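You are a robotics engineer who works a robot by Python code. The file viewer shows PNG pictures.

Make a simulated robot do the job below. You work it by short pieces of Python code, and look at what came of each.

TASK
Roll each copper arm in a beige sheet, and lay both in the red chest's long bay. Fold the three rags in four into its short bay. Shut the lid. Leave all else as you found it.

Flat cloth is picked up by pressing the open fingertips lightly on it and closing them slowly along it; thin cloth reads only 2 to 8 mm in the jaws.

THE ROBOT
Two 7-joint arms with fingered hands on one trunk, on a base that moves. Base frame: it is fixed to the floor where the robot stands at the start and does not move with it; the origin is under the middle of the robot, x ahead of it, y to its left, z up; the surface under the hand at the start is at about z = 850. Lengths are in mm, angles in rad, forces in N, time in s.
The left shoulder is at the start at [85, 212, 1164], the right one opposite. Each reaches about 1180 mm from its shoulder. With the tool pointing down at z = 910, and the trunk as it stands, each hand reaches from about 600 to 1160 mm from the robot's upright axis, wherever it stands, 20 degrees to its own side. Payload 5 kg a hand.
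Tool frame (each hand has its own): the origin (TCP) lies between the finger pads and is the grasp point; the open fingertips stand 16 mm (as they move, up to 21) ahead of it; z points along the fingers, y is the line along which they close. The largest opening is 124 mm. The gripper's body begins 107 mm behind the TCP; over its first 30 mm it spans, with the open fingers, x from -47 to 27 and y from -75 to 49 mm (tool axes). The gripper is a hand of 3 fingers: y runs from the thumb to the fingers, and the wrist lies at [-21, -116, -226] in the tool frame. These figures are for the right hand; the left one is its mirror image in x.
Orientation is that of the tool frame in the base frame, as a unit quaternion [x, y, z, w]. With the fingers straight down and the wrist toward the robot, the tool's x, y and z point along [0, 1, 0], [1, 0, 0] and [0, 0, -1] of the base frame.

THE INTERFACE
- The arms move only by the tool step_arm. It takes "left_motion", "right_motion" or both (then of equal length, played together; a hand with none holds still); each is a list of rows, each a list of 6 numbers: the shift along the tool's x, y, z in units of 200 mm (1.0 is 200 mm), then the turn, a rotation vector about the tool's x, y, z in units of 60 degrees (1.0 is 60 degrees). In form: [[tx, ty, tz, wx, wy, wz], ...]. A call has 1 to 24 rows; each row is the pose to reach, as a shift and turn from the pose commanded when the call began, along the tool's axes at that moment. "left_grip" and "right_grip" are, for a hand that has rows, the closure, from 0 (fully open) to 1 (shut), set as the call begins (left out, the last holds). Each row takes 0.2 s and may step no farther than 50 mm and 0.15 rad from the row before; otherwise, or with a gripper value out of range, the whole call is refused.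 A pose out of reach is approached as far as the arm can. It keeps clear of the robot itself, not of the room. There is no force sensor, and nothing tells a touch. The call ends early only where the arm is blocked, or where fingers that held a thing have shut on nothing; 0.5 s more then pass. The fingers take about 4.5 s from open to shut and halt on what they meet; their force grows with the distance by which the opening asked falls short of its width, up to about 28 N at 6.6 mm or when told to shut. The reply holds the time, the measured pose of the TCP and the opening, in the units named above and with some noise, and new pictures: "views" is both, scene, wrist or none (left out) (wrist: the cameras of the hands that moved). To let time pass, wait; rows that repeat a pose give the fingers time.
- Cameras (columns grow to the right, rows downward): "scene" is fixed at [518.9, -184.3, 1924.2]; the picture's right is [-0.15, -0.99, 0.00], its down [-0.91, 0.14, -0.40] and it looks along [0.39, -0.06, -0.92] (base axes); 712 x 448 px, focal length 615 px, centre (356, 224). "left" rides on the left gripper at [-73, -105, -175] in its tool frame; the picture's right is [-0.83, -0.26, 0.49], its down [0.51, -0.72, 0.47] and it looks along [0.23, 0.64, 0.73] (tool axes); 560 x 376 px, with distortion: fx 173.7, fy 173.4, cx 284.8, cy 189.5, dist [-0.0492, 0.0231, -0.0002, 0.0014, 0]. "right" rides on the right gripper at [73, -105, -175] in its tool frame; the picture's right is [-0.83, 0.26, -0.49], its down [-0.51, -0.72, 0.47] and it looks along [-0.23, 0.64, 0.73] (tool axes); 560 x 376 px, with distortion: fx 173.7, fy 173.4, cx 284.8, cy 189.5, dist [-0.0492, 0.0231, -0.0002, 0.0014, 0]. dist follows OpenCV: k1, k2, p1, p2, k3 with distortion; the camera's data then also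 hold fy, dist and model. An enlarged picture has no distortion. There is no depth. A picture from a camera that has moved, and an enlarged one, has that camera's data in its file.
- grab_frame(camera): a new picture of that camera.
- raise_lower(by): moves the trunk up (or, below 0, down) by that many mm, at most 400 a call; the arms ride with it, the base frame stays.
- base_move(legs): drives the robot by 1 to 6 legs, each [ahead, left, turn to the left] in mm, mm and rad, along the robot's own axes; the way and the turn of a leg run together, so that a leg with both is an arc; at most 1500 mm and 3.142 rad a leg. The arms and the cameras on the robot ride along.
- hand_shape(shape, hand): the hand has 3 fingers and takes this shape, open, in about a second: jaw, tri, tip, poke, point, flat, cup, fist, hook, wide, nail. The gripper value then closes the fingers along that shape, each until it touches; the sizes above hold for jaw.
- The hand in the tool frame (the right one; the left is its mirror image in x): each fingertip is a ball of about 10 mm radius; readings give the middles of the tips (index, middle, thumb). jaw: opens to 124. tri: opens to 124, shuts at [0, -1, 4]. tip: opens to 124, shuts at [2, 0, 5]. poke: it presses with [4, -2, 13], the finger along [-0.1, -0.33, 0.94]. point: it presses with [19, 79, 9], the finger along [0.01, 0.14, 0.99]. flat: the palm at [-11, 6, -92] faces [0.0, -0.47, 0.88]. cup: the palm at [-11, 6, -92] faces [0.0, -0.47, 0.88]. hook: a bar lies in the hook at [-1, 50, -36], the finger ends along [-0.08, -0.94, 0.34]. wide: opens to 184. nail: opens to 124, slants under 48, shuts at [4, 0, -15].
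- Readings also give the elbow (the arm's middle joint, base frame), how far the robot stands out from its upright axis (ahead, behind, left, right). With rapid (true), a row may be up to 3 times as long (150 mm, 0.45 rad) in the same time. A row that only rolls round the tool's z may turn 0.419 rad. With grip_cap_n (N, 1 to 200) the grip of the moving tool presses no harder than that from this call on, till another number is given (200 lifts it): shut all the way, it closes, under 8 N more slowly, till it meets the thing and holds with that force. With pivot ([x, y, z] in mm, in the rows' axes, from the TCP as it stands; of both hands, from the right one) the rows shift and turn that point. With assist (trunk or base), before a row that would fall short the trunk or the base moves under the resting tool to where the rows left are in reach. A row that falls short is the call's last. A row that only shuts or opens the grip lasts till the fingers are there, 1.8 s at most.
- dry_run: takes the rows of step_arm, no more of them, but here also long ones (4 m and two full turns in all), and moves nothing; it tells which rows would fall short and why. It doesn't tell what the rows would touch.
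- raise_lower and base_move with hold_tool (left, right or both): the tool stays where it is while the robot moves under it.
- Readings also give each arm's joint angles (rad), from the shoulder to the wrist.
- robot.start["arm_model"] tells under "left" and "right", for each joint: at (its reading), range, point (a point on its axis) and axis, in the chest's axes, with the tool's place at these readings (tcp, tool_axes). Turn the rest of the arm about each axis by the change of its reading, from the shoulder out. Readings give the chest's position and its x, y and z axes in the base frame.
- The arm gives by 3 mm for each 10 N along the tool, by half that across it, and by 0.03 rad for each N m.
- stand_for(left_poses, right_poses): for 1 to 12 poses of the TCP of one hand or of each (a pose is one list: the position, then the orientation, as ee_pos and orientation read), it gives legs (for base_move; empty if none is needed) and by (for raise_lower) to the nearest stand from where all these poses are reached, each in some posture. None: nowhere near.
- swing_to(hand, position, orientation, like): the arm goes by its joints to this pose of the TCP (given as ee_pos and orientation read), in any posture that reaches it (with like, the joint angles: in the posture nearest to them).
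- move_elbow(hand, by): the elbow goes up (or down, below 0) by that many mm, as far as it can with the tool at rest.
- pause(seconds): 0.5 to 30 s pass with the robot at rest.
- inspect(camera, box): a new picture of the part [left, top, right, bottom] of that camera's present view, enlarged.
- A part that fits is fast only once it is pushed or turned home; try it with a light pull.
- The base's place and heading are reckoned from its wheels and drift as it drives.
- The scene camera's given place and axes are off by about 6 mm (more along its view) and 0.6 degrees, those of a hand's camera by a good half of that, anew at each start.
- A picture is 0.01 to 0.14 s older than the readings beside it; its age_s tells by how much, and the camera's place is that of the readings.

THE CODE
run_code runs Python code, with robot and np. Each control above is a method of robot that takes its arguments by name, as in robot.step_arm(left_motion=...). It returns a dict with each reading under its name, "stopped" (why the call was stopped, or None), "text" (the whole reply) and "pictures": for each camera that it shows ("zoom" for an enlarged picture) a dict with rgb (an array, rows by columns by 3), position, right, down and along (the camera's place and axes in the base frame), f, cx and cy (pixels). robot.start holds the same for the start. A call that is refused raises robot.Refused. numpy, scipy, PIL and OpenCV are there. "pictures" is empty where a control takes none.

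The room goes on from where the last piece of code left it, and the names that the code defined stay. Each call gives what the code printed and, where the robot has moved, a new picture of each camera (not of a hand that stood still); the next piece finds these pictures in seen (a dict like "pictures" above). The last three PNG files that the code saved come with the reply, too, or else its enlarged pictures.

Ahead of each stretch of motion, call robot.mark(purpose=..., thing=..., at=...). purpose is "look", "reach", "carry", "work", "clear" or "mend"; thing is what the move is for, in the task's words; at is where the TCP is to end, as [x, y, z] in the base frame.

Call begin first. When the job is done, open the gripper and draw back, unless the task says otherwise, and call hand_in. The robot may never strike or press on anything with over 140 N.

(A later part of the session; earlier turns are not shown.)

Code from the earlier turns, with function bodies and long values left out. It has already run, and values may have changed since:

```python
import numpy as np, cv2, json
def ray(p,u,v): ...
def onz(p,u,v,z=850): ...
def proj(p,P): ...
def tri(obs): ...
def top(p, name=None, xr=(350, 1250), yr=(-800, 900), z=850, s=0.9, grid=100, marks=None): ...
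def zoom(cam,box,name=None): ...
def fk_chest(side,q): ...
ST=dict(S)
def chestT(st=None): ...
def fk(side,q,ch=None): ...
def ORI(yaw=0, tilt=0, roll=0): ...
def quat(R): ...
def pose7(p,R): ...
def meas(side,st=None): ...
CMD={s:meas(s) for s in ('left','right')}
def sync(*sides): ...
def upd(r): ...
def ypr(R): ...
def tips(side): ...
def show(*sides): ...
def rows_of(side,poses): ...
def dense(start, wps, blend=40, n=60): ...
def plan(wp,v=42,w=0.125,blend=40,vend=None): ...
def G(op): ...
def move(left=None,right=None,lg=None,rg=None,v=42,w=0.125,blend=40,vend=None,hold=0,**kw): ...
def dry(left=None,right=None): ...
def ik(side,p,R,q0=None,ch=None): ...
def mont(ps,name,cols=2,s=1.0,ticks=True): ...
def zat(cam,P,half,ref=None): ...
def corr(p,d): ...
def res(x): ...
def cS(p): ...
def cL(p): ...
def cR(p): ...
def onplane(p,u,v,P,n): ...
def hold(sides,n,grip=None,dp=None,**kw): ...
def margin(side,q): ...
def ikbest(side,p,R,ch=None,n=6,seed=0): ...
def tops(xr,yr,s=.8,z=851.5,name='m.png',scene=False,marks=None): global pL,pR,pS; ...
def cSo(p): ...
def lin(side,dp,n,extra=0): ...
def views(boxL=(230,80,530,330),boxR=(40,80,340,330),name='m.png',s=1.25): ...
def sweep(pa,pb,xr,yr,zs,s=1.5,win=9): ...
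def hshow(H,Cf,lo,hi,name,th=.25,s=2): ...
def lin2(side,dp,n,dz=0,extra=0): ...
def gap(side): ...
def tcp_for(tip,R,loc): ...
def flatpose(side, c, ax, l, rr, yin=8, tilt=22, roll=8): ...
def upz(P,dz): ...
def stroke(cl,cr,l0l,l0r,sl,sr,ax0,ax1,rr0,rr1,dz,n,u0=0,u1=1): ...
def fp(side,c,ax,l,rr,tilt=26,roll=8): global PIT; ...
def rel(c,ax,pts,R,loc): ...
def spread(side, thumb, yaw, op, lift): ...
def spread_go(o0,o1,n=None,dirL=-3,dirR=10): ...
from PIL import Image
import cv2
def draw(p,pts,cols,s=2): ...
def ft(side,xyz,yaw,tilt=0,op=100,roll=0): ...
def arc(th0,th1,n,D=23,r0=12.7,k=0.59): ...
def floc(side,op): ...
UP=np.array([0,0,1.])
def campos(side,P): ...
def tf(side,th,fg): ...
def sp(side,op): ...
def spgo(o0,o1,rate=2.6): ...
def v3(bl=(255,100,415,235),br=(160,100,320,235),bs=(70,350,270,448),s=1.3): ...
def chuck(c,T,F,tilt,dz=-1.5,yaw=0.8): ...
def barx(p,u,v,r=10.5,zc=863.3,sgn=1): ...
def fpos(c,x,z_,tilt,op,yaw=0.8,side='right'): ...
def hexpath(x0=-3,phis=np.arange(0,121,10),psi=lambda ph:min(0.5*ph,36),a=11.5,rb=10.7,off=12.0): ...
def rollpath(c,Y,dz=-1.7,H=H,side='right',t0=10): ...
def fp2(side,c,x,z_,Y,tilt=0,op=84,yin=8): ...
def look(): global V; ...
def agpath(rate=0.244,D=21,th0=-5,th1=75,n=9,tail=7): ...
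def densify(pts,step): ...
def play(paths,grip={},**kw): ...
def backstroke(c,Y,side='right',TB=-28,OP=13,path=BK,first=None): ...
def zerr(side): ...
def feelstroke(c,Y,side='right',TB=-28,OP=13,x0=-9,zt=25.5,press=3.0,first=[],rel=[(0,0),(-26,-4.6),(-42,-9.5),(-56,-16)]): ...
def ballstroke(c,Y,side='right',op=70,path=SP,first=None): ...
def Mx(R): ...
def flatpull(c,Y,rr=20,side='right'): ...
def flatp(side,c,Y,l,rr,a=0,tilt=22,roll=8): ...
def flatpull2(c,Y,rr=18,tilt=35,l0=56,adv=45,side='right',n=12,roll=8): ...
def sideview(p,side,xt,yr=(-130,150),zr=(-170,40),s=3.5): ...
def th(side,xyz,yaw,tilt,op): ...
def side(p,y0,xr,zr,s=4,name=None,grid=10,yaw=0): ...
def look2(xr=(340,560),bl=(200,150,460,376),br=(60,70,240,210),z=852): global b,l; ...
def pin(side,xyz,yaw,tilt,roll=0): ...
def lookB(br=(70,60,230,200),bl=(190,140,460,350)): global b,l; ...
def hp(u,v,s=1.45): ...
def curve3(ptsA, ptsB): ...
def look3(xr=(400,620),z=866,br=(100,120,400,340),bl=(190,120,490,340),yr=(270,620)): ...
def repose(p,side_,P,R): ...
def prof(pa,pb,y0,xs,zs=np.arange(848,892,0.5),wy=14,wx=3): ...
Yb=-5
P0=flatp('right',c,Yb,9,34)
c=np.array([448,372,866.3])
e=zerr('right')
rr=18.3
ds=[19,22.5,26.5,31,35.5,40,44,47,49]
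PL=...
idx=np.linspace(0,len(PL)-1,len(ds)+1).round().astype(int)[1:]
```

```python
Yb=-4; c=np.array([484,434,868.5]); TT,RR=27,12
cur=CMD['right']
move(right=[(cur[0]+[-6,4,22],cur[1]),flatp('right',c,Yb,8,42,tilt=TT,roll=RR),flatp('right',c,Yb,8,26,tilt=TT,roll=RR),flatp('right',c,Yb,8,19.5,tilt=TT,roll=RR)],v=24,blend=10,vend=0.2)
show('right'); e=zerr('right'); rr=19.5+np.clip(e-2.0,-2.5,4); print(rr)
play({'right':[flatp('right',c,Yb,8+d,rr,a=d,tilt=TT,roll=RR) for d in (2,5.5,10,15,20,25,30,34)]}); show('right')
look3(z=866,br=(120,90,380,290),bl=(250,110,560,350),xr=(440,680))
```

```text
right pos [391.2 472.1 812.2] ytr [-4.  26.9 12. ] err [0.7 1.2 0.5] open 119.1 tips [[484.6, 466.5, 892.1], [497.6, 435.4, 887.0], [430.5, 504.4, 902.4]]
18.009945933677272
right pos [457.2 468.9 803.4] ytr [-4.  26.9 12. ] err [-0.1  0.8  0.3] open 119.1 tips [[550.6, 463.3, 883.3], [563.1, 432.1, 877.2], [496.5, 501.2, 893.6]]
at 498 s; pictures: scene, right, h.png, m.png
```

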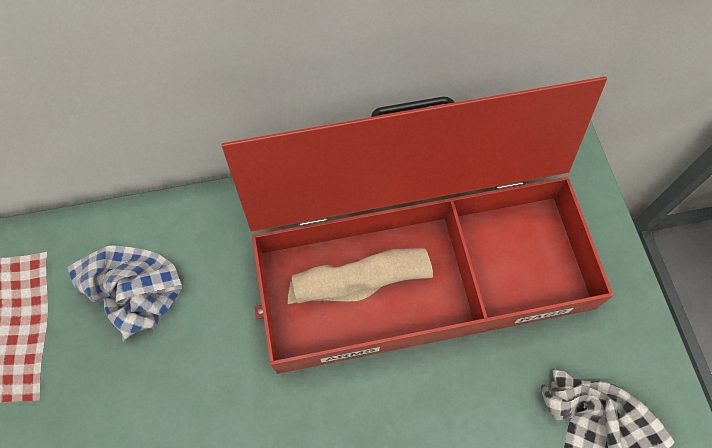

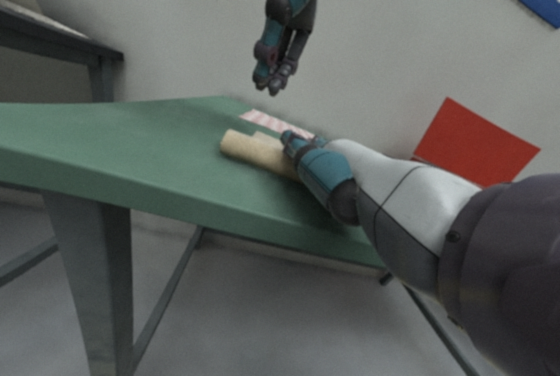

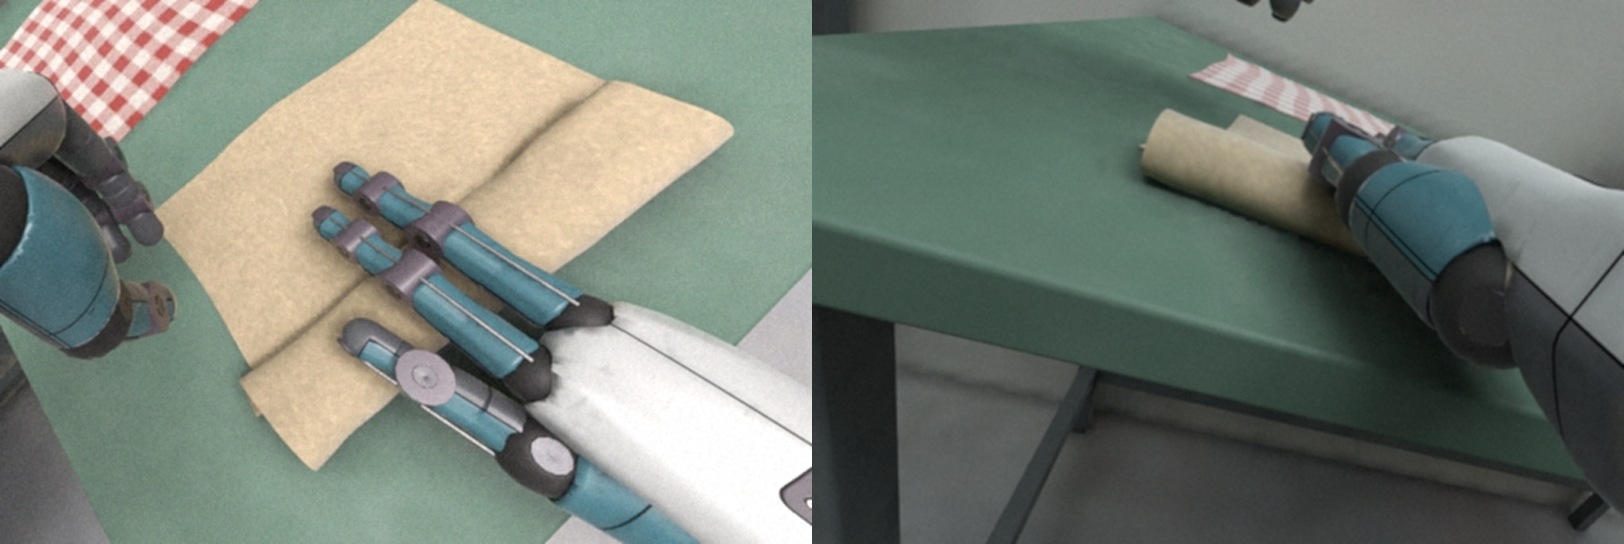

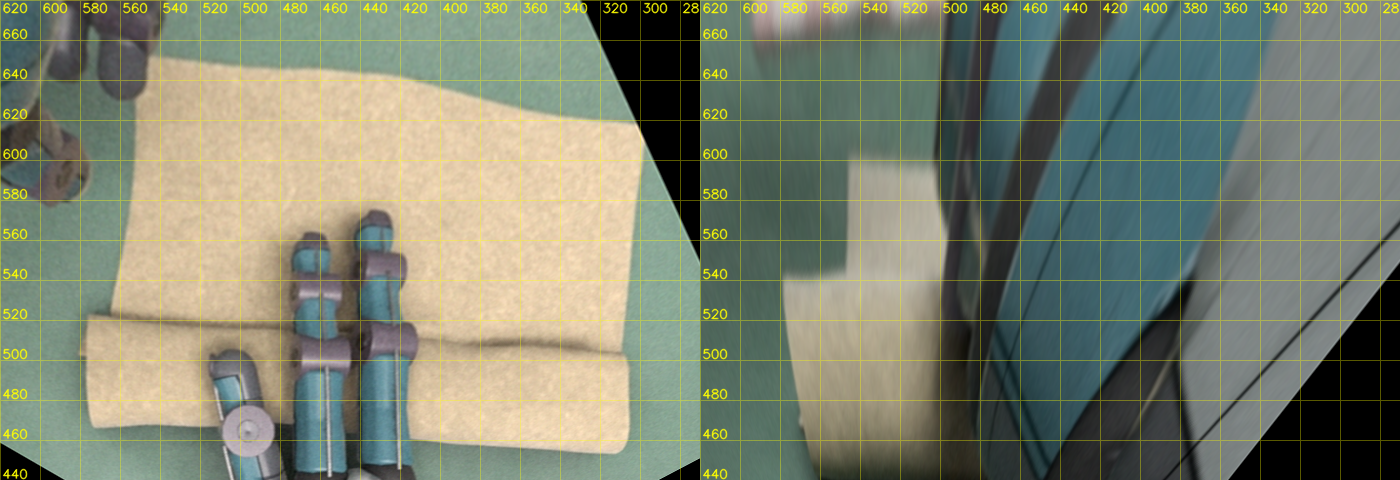

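```python
robot.mark(purpose='mend',thing='copper arm in the beige sheet (roll)',at=[470,468,800])
c=np.array([481,434,868.5])
cur=CMD['right']
move(right=[(cur[0]+[-8,0,14],cur[1]),flatp('right',c,Yb,10,34,tilt=TT,roll=RR),flatp('right',c,Yb,10,24,tilt=TT,roll=RR),flatp('right',c,Yb,10,15.5,tilt=TT,roll=RR)],v=22,blend=8,vend=0.25)
show('right'); rr=15.5
robot.mark(purpose='work',thing='copper arm in the beige sheet (roll)',at=[470,468,800])
play({'right':[flatp('right',c,Yb,10+l_,rr,a=a_,tilt=TT,roll=RR) for l_,a_ in ((3,1),(8,3),(13,7),(18,11.5),(23,16.5),(28,21.5),(32,25))]}); show('right')
look3(z=866,br=(120,90,380,290),bl=(250,110,560,350),xr=(440,680))
```

```text
right pos [388.8 471.4 809.1] ytr [-4.  27.4 12. ] err [0.2 0.5 1.7] open 119.1 tips [[481.5, 465.7, 889.8], [495.3, 434.6, 887.2], [427.3, 503.7, 899.6]]
right pos [445.4 469.  800.4] ytr [-4.1 27.1 11.9] err [ 0.6  0.2 -0.3] open 119.1 tips [[538.6, 463.4, 880.6], [549.5, 432.3, 871.1], [484.5, 501.4, 890.6]]
at 501 s; pictures: scene, right, h.png, m.png
```

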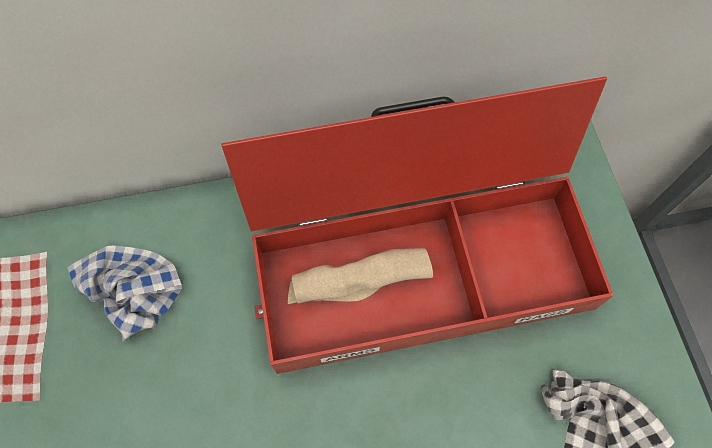

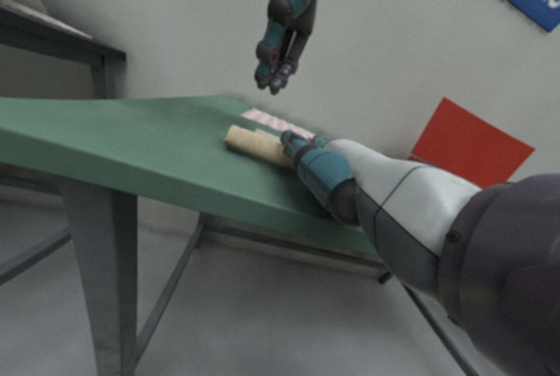

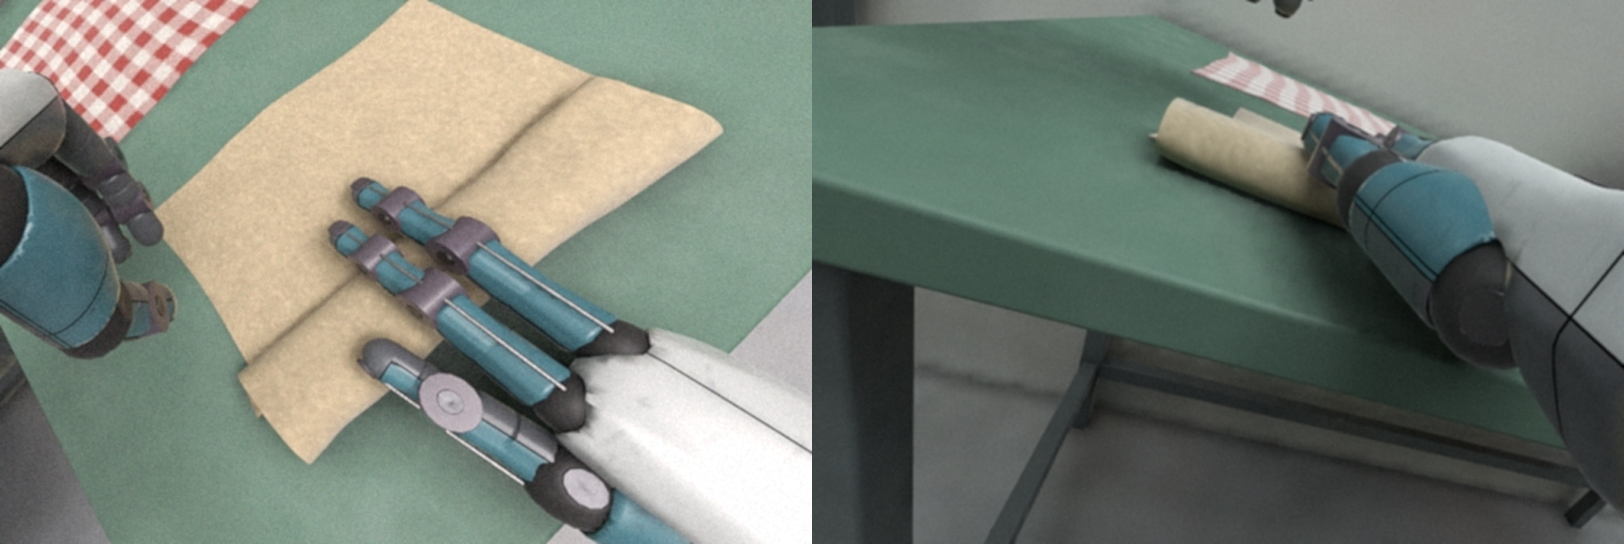

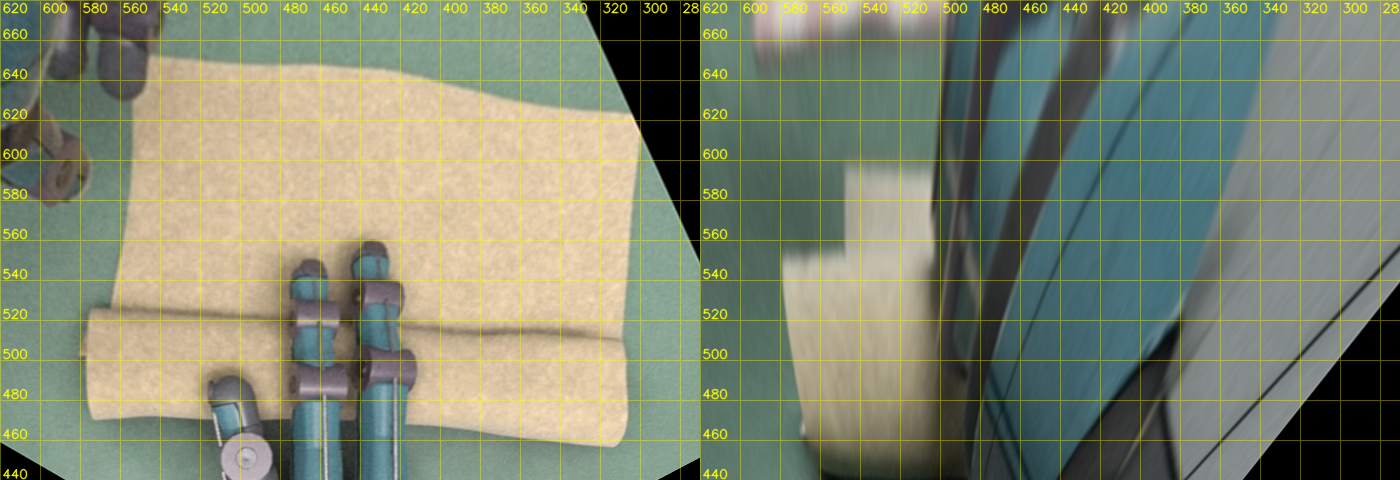

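```python
a=cL(zoom('left',(360,165,520,305)))
Image.fromarray(cv2.resize(a['rgb'],None,fx=2,fy=2,interpolation=cv2.INTER_CUBIC)).save('h.png')
print(ST['right_fingertips']); print(a['position'],a['rgb'].shape)
```

```text
[[15.9, 118.2, -30.3], [-15.8, 128.3, -21.9], [52.0, 68.8, -57.3]]
[ 496.687  509.3   1131.736] (375, 560, 3)
at 501 s; pictures: h.png
```

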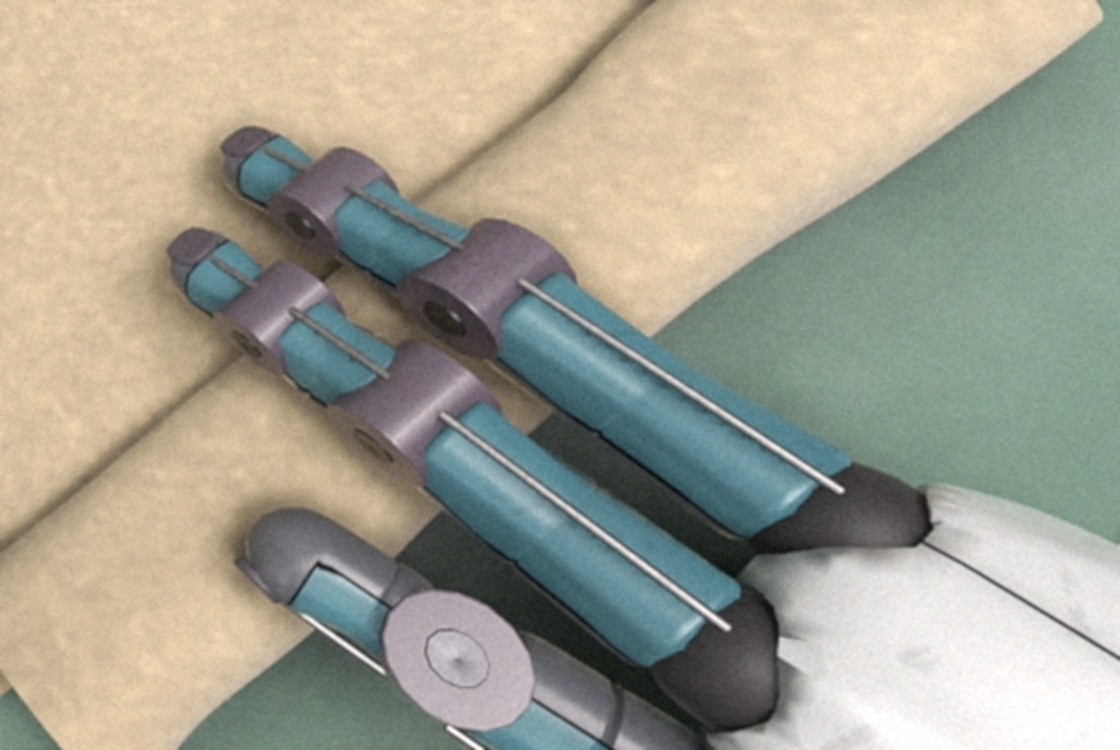

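```python
P,R=meas('right')
for nm,(u,v),xt in [('mDIP',(301,224),-6),('mPIP',(444,318),-3),('mMCP',(865,510),-16),('iDIP',(248,345),24),('iPIP',(372,445),25),('iMCP',(722,665),12),('mtip',(252,165),-15.8),('itip',(200,265),15.9),('thumb',(290,552),52)]:
    X=onplane(a,u/2,v/2,P+R@np.array([xt,0,0]),R[:,0]); print(nm,X.round(1),(R.T@(X-P)).round(1))
print(tips('right').round(1))
```

```text
mDIP [530.3 443.2 872.2] [ -6.  110.  -29.7]
mPIP [495.6 445.3 887. ] [ -3.   85.  -57.8]
mMCP [435.6 433.2 898.4] [-16.   37.9 -96.4]
iDIP [519.2 474.8 870.9] [ 24.   95.1 -28.6]
iPIP [487.8 475.6 881.2] [ 25.   71.3 -51.5]
iMCP [428.6 465.7 881.7] [ 12.   20.  -79.7]
mtip [551.  434.6 859.1] [-15.8 124.2 -10.3]
itip [540.7 466.1 866.5] [ 15.9 113.8 -16.5]
thumb [483.5 504.9 874.1] [ 52.   60.4 -42.7]
[[538.6 463.4 880.6]
 [549.5 432.3 871.1]
 [484.5 501.4 890.6]]
at 501 s; pictures: none, as the robot has not moved
```

```python
def flat2(c,Y,l,rr,a=0,tilt=30,roll=16,ang=50,side_='right'):
    R=ORI(Y,tilt,roll); tip=np.array([-15.6,131.0,-24.7]); u=np.array([0,np.cos(np.radians(ang)),np.sin(np.radians(ang))])
    uw=R@u; f=np.array([np.cos(np.radians(Y)),np.sin(np.radians(Y)),0]); pit=np.arcsin(-uw[2])
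    n=f*np.sin(pit)+UP*np.cos(pit)
    return (c+f*a+n*rr-R@(tip-u*l),R)
c=np.array([485,432,867.5]); Yb=-4
cur=CMD['right']
move(right=[(cur[0]+[-6,0,18],cur[1]),flat2(c,Yb,4,34),flat2(c,Yb,4,24),flat2(c,Yb,4,16.5)],v=22,blend=8,vend=0.25)
show('right')
play({'right':[flat2(c,Yb,4+l_,17.5,a=a_) for l_,a_ in ((3,1),(7,3.5),(12,8),(17,13),(22,18),(26,22))]}); show('right')
look3(z=866,br=(120,90,380,290),bl=(250,110,560,350),xr=(440,680))
```

```text
right pos [393.9 475.6 805.8] ytr [-3.8 30.4 15.9] err [0.1 0.2 1.5] open 119.1 tips [[481.9, 463.8, 891.0], [495.5, 433.0, 888.0], [427.5, 501.6, 900.2]]
right pos [440.8 475.3 800.9] ytr [-3.5 31.3 15.5] err [0.4 0.3 4.8] open 119.1 tips [[527.6, 464.2, 887.4], [539.3, 433.8, 880.9], [473.1, 502.0, 895.6]]
at 505 s; pictures: scene, right, h.png, m.png
```

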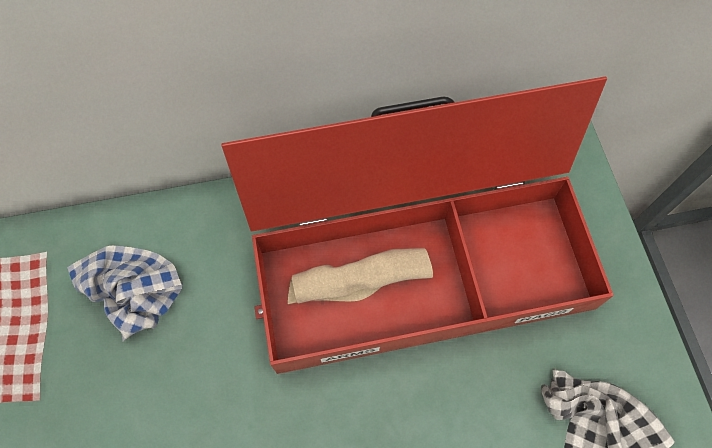

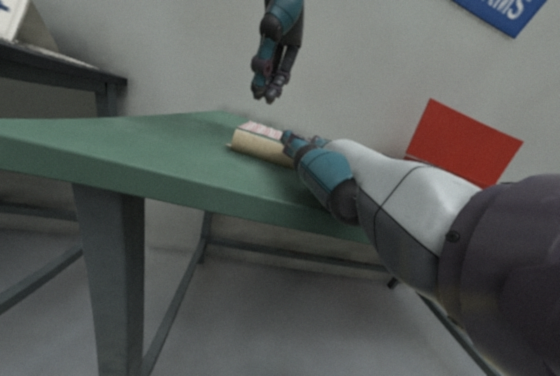

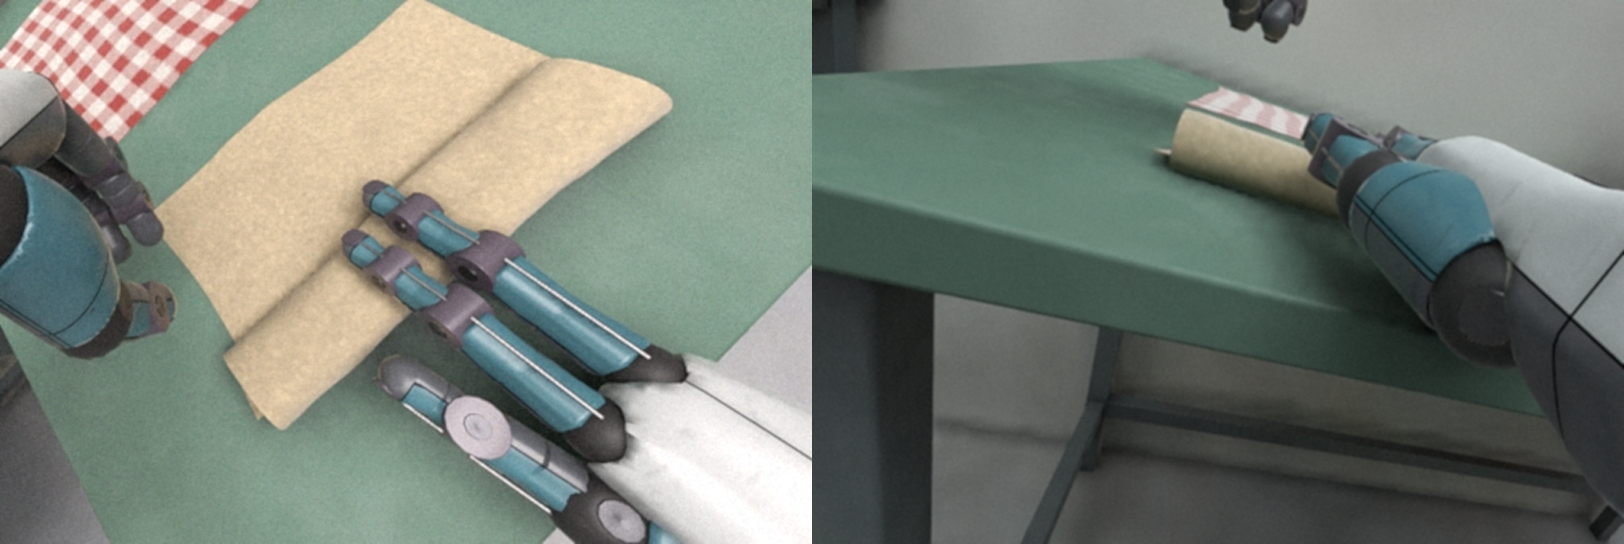

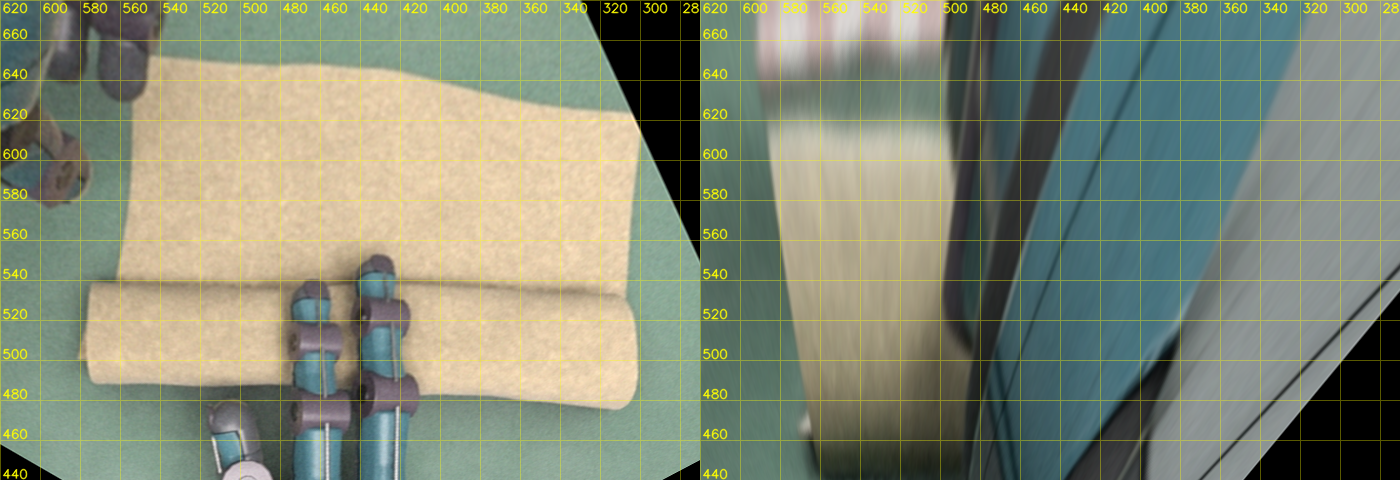

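```python
play({'right':[flat2(c,Yb,30+d,18.5+0.06*d,a=22+d) for d in (2,6,11,16,21,25,28)]}); show('right')
look3(z=866,br=(120,90,380,290),bl=(250,110,560,350),xr=(460,700))
```

```text
right pos [493.4 474.9 798.5] ytr [-3.6 32.1 15.2] err [-2.1  0.7  9.6] open 119.1 tips [[579.0, 463.9, 886.2], [591.4, 432.9, 879.5], [524.6, 502.1, 893.4]]
at 508 s; pictures: scene, right, h.png, m.png
```

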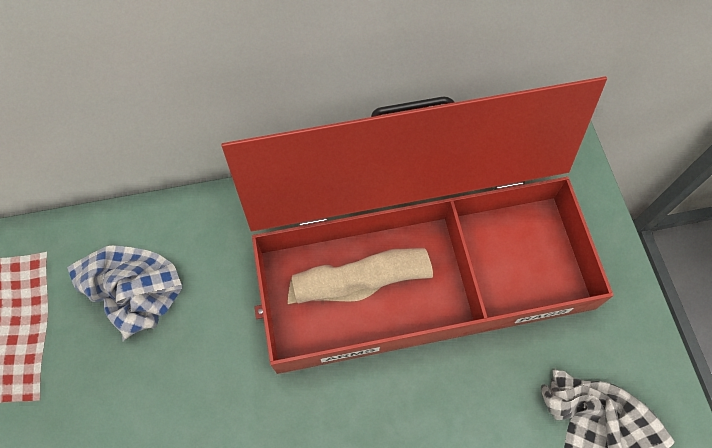

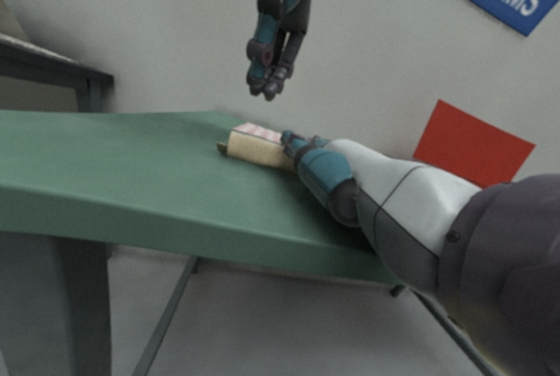

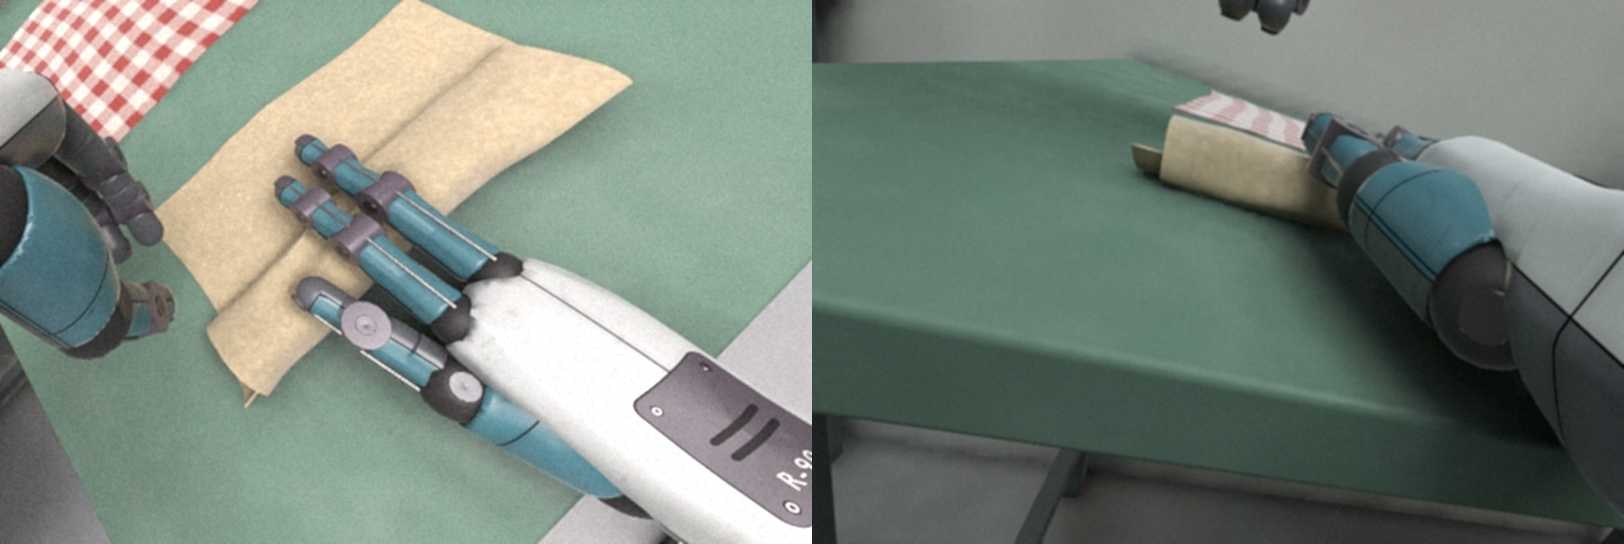

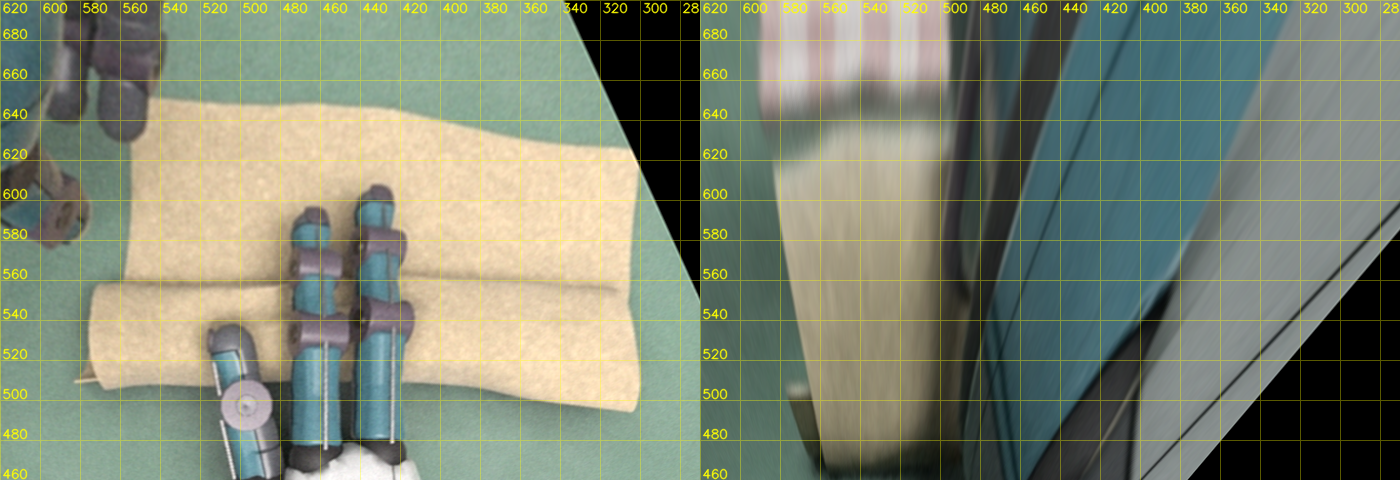

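```python
c=np.array([528,436,867.5]); Yb=-3; K=dict(tilt=26,roll=14,ang=42)
cur=CMD['right']
PLw=[(CMD['left'][0]+[25,2,2],CMD['left'][1]),(CMD['left'][0]+[45,4,4],CMD['left'][1]),(CMD['left'][0]+[55,5,5],CMD['left'][1]),(CMD['left'][0]+[60,5,5],CMD['left'][1])]
move(right=[(cur[0]+[-5,0,26],cur[1]),flat2(c,Yb,6,36,**K),flat2(c,Yb,6,24,**K),flat2(c,Yb,6,15.5,**K)],left=PLw,v=22,blend=8,vend=0.25)
show('right')
play({'right':[flat2(c,Yb,6+l_,15.5+0.08*l_,a=a_,**K) for l_,a_ in ((3,1),(7,3.5),(12,8),(18,13.5),(24,19.5),(30,25.5),(36,31.5),(42,37.5),(47,42),(50,45))]}); show('right')
look3(z=866,br=(120,90,380,290),bl=(250,110,560,350),xr=(480,720))
```

```text
right pos [431.7 473.4 811.5] ytr [-3.  26.7 13.9] err [ 0.8 -0.2  2.2] open 119.1 tips [[525.3, 466.9, 891.1], [540.8, 436.1, 889.0], [470.5, 503.5, 902.7]]
right pos [524.3 473.1 800.4] ytr [-3.  26.2 14. ] err [-0.5  0.3  1.7] open 119.1 tips [[618.6, 466.7, 879.2], [632.2, 436.1, 871.9], [564.2, 501.4, 892.2]]
at 512 s; pictures: scene, right, left, h.png, m.png
```

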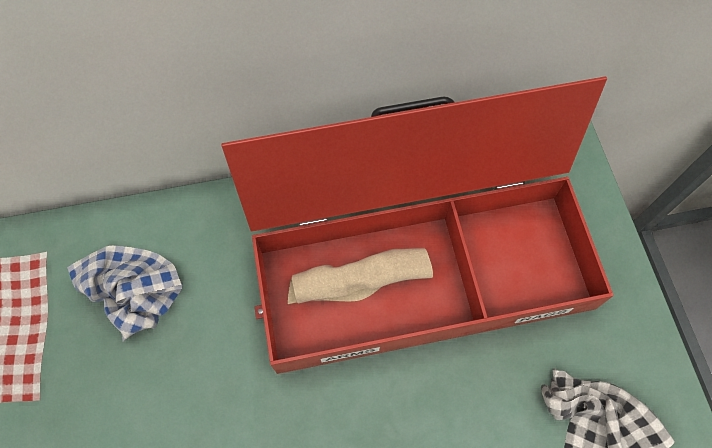

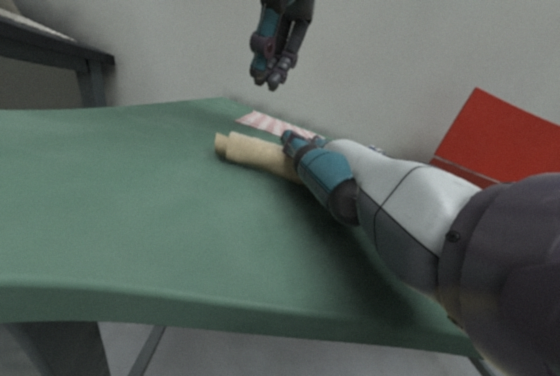

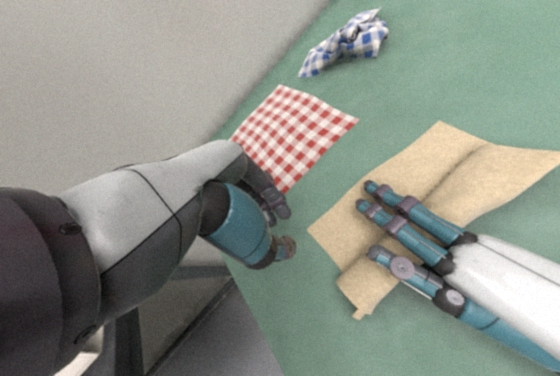

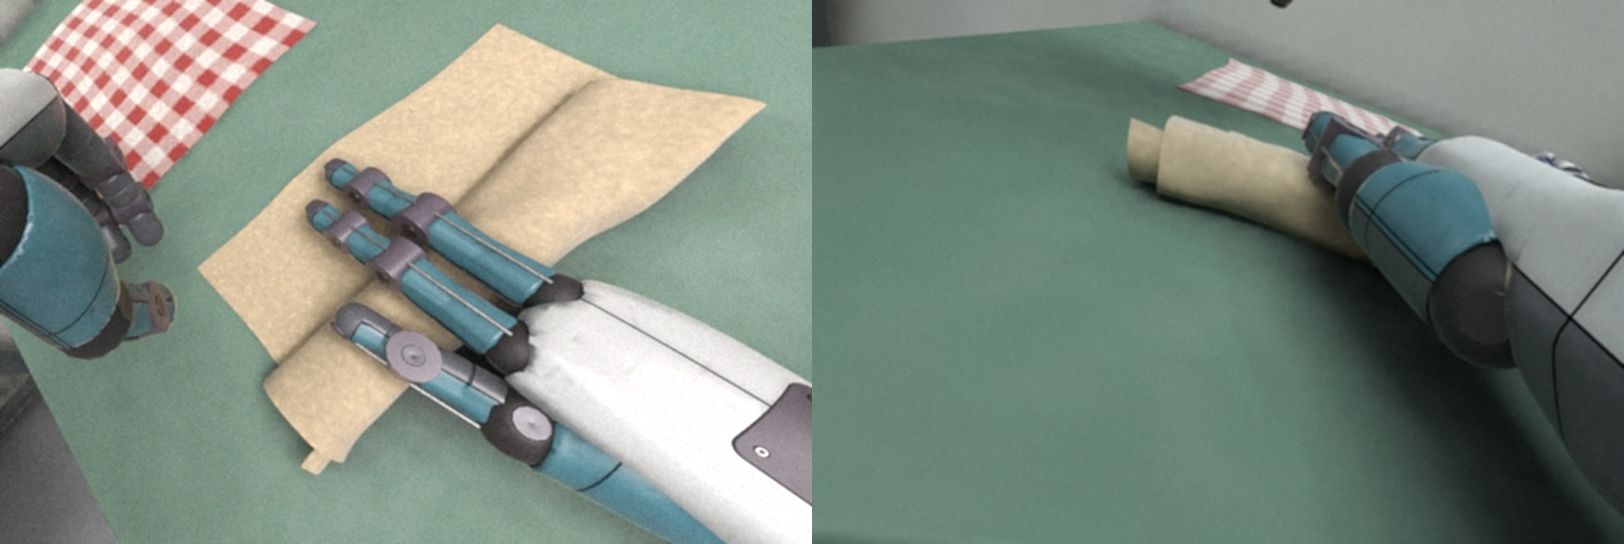

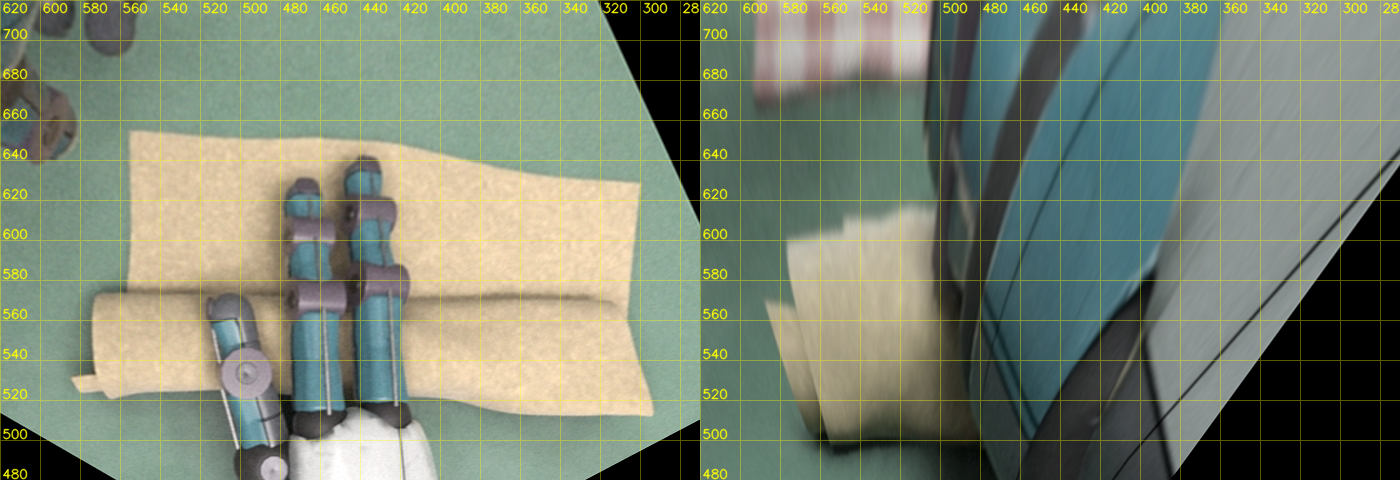

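```python
def stroke(cx,y=436,Yb=-2,L=48,r0=12.5,slope=0.03,K=dict(tilt=27,roll=14,ang=42),left=None):
    c=np.array([cx,y,868.0]); cur=CMD['right']
    move(right=[(cur[0]+[-5,0,20],cur[1]),flat2(c,Yb,6,36,**K),flat2(c,Yb,6,24,**K),flat2(c,Yb,6,r0,**K)],left=left,v=24,blend=8,vend=0.25)
    show('right')
    ls=np.r_[2.5,6.5,np.arange(11.5,L-2,5),L]
    play({'right':[flat2(c,Yb,6+l_,r0+slope*l_,a=max(l_*0.45,l_-4),**K) for l_ in ls]}); show('right')
stroke(541)
look3(z=866,br=(120,90,380,290),bl=(250,110,560,350),xr=(480,720))
```

```text
right pos [443.8 472.8 808.6] ytr [-1.7 27.8 14.2] err [0.2 0.5 3.3] open 0.0 tips [[536.7, 468.2, 890.1], [550.8, 437.1, 888.8], [480.5, 504.4, 901.3]]
right pos [535.5 473.5 801.9] ytr [-1.4 28.3 13.5] err [1.4 0.6 8.4] open 119.1 tips [[627.2, 469.8, 883.7], [641.2, 438.3, 878.7], [571.6, 503.6, 894.7]]
at 517 s; pictures: scene, right, h.png, m.png
```

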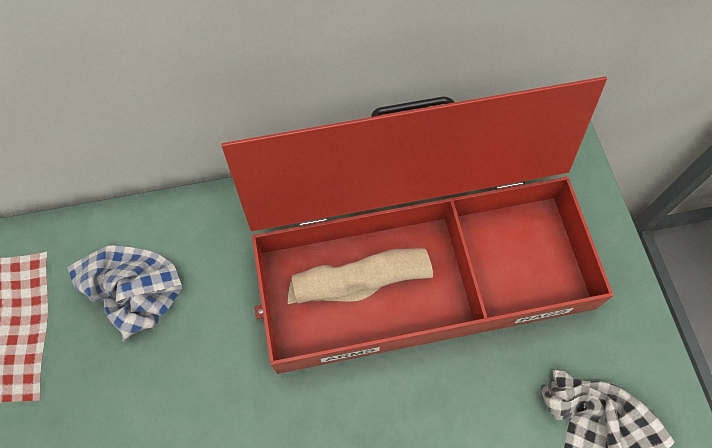

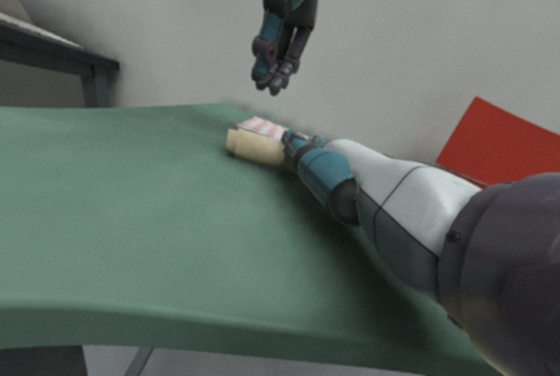

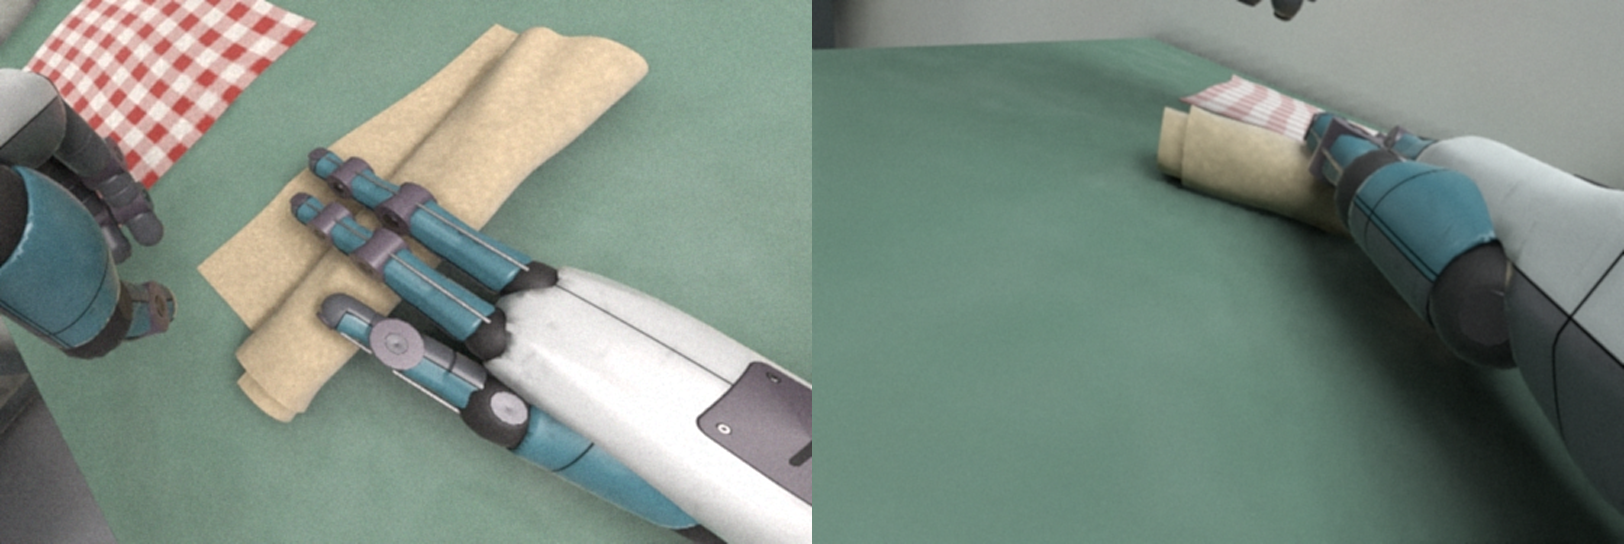

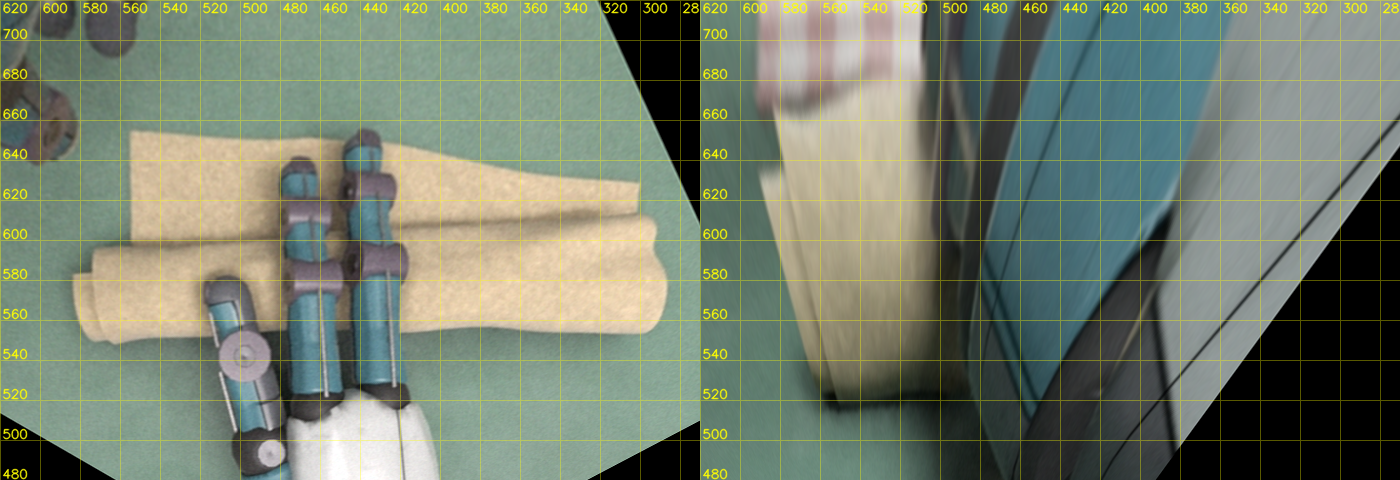

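```python
stroke(572,y=452,Yb=0,L=60,r0=12,slope=0.06)
look3(z=866,br=(120,90,380,290),bl=(250,90,560,330),xr=(500,740))
```

```text
right pos [473.4 485.8 807.7] ytr [ 0.3 27.5 14. ] err [0.2 0.9 2.9] open 0.0 tips [[567.3, 484.5, 889.5], [581.6, 454.2, 885.9], [509.9, 516.3, 900.2]]
right pos [585.6 491.1 798.3] ytr [ 0.4 28.  14.5] err [-2.2  1.5  6.4] open 119.1 tips [[678.8, 488.6, 879.9], [692.8, 458.6, 872.7], [619.9, 524.3, 892.7]]
at 522 s; pictures: scene, right, h.png, m.png
```

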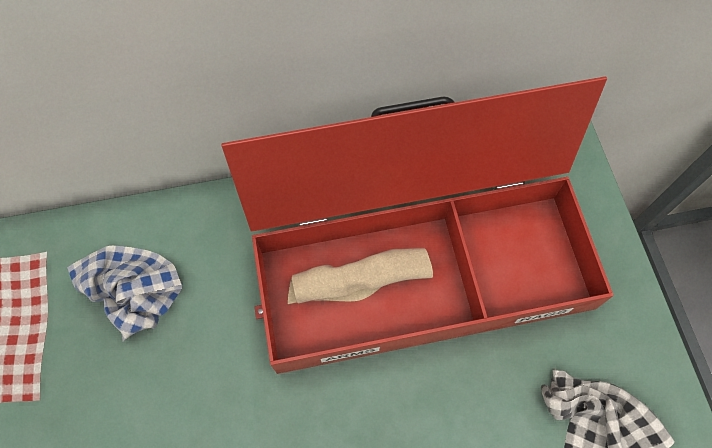

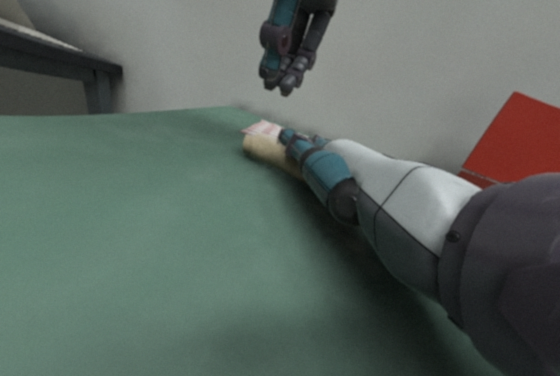

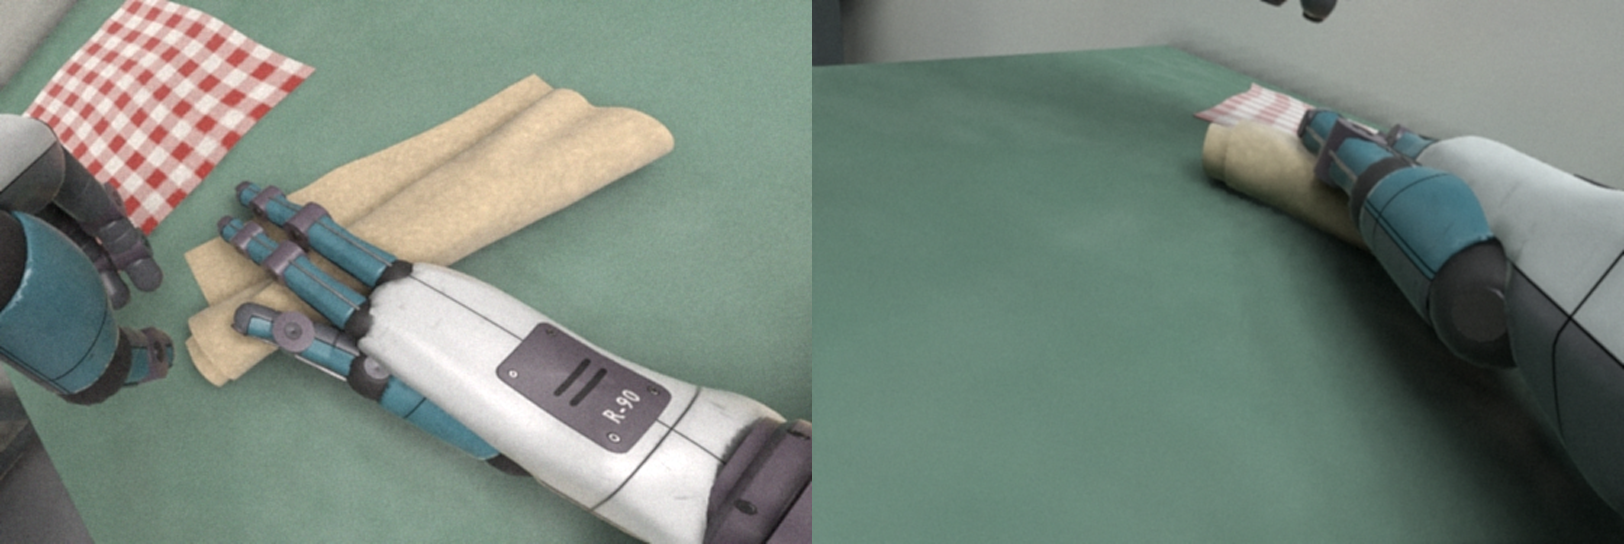

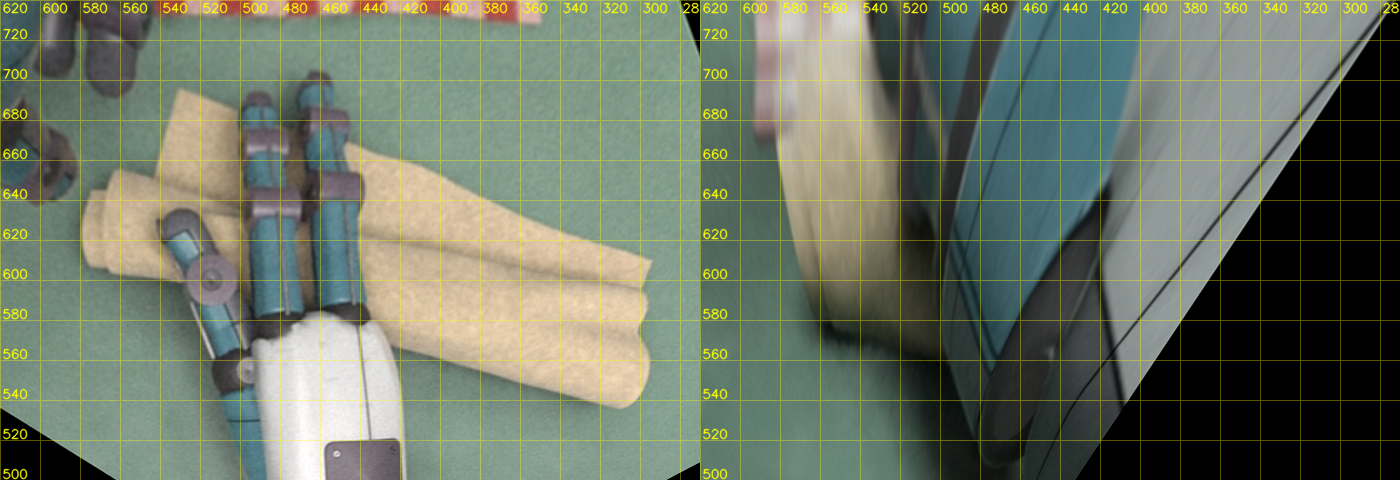

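```python
robot.mark(purpose='mend',thing='copper arm in the beige sheet (roll)',at=[540,450,805])
K=dict(tilt=28,roll=16,ang=40); Yb=-13
c=np.array([583,425,869.0]); cur=CMD['right']
move(right=[(cur[0]+[-5,0,24],cur[1]),flat2(c,Yb,4,38,**K),flat2(c,Yb,4,24,**K),flat2(c,Yb,4,8.5,**K)],v=24,blend=8,vend=0.25)
show('right')
look3(z=866,br=(120,90,380,290),bl=(250,90,560,330),xr=(500,740))
```

```text
right pos [493.5 482.8 806.2] ytr [-12.6  29.2  15.7] err [0.5 0.3 3.5] open 119.1 tips [[581.5, 457.5, 889.6], [588.7, 424.4, 890.3], [532.1, 503.1, 900.8]]
at 524 s; pictures: scene, right, h.png, m.png
```

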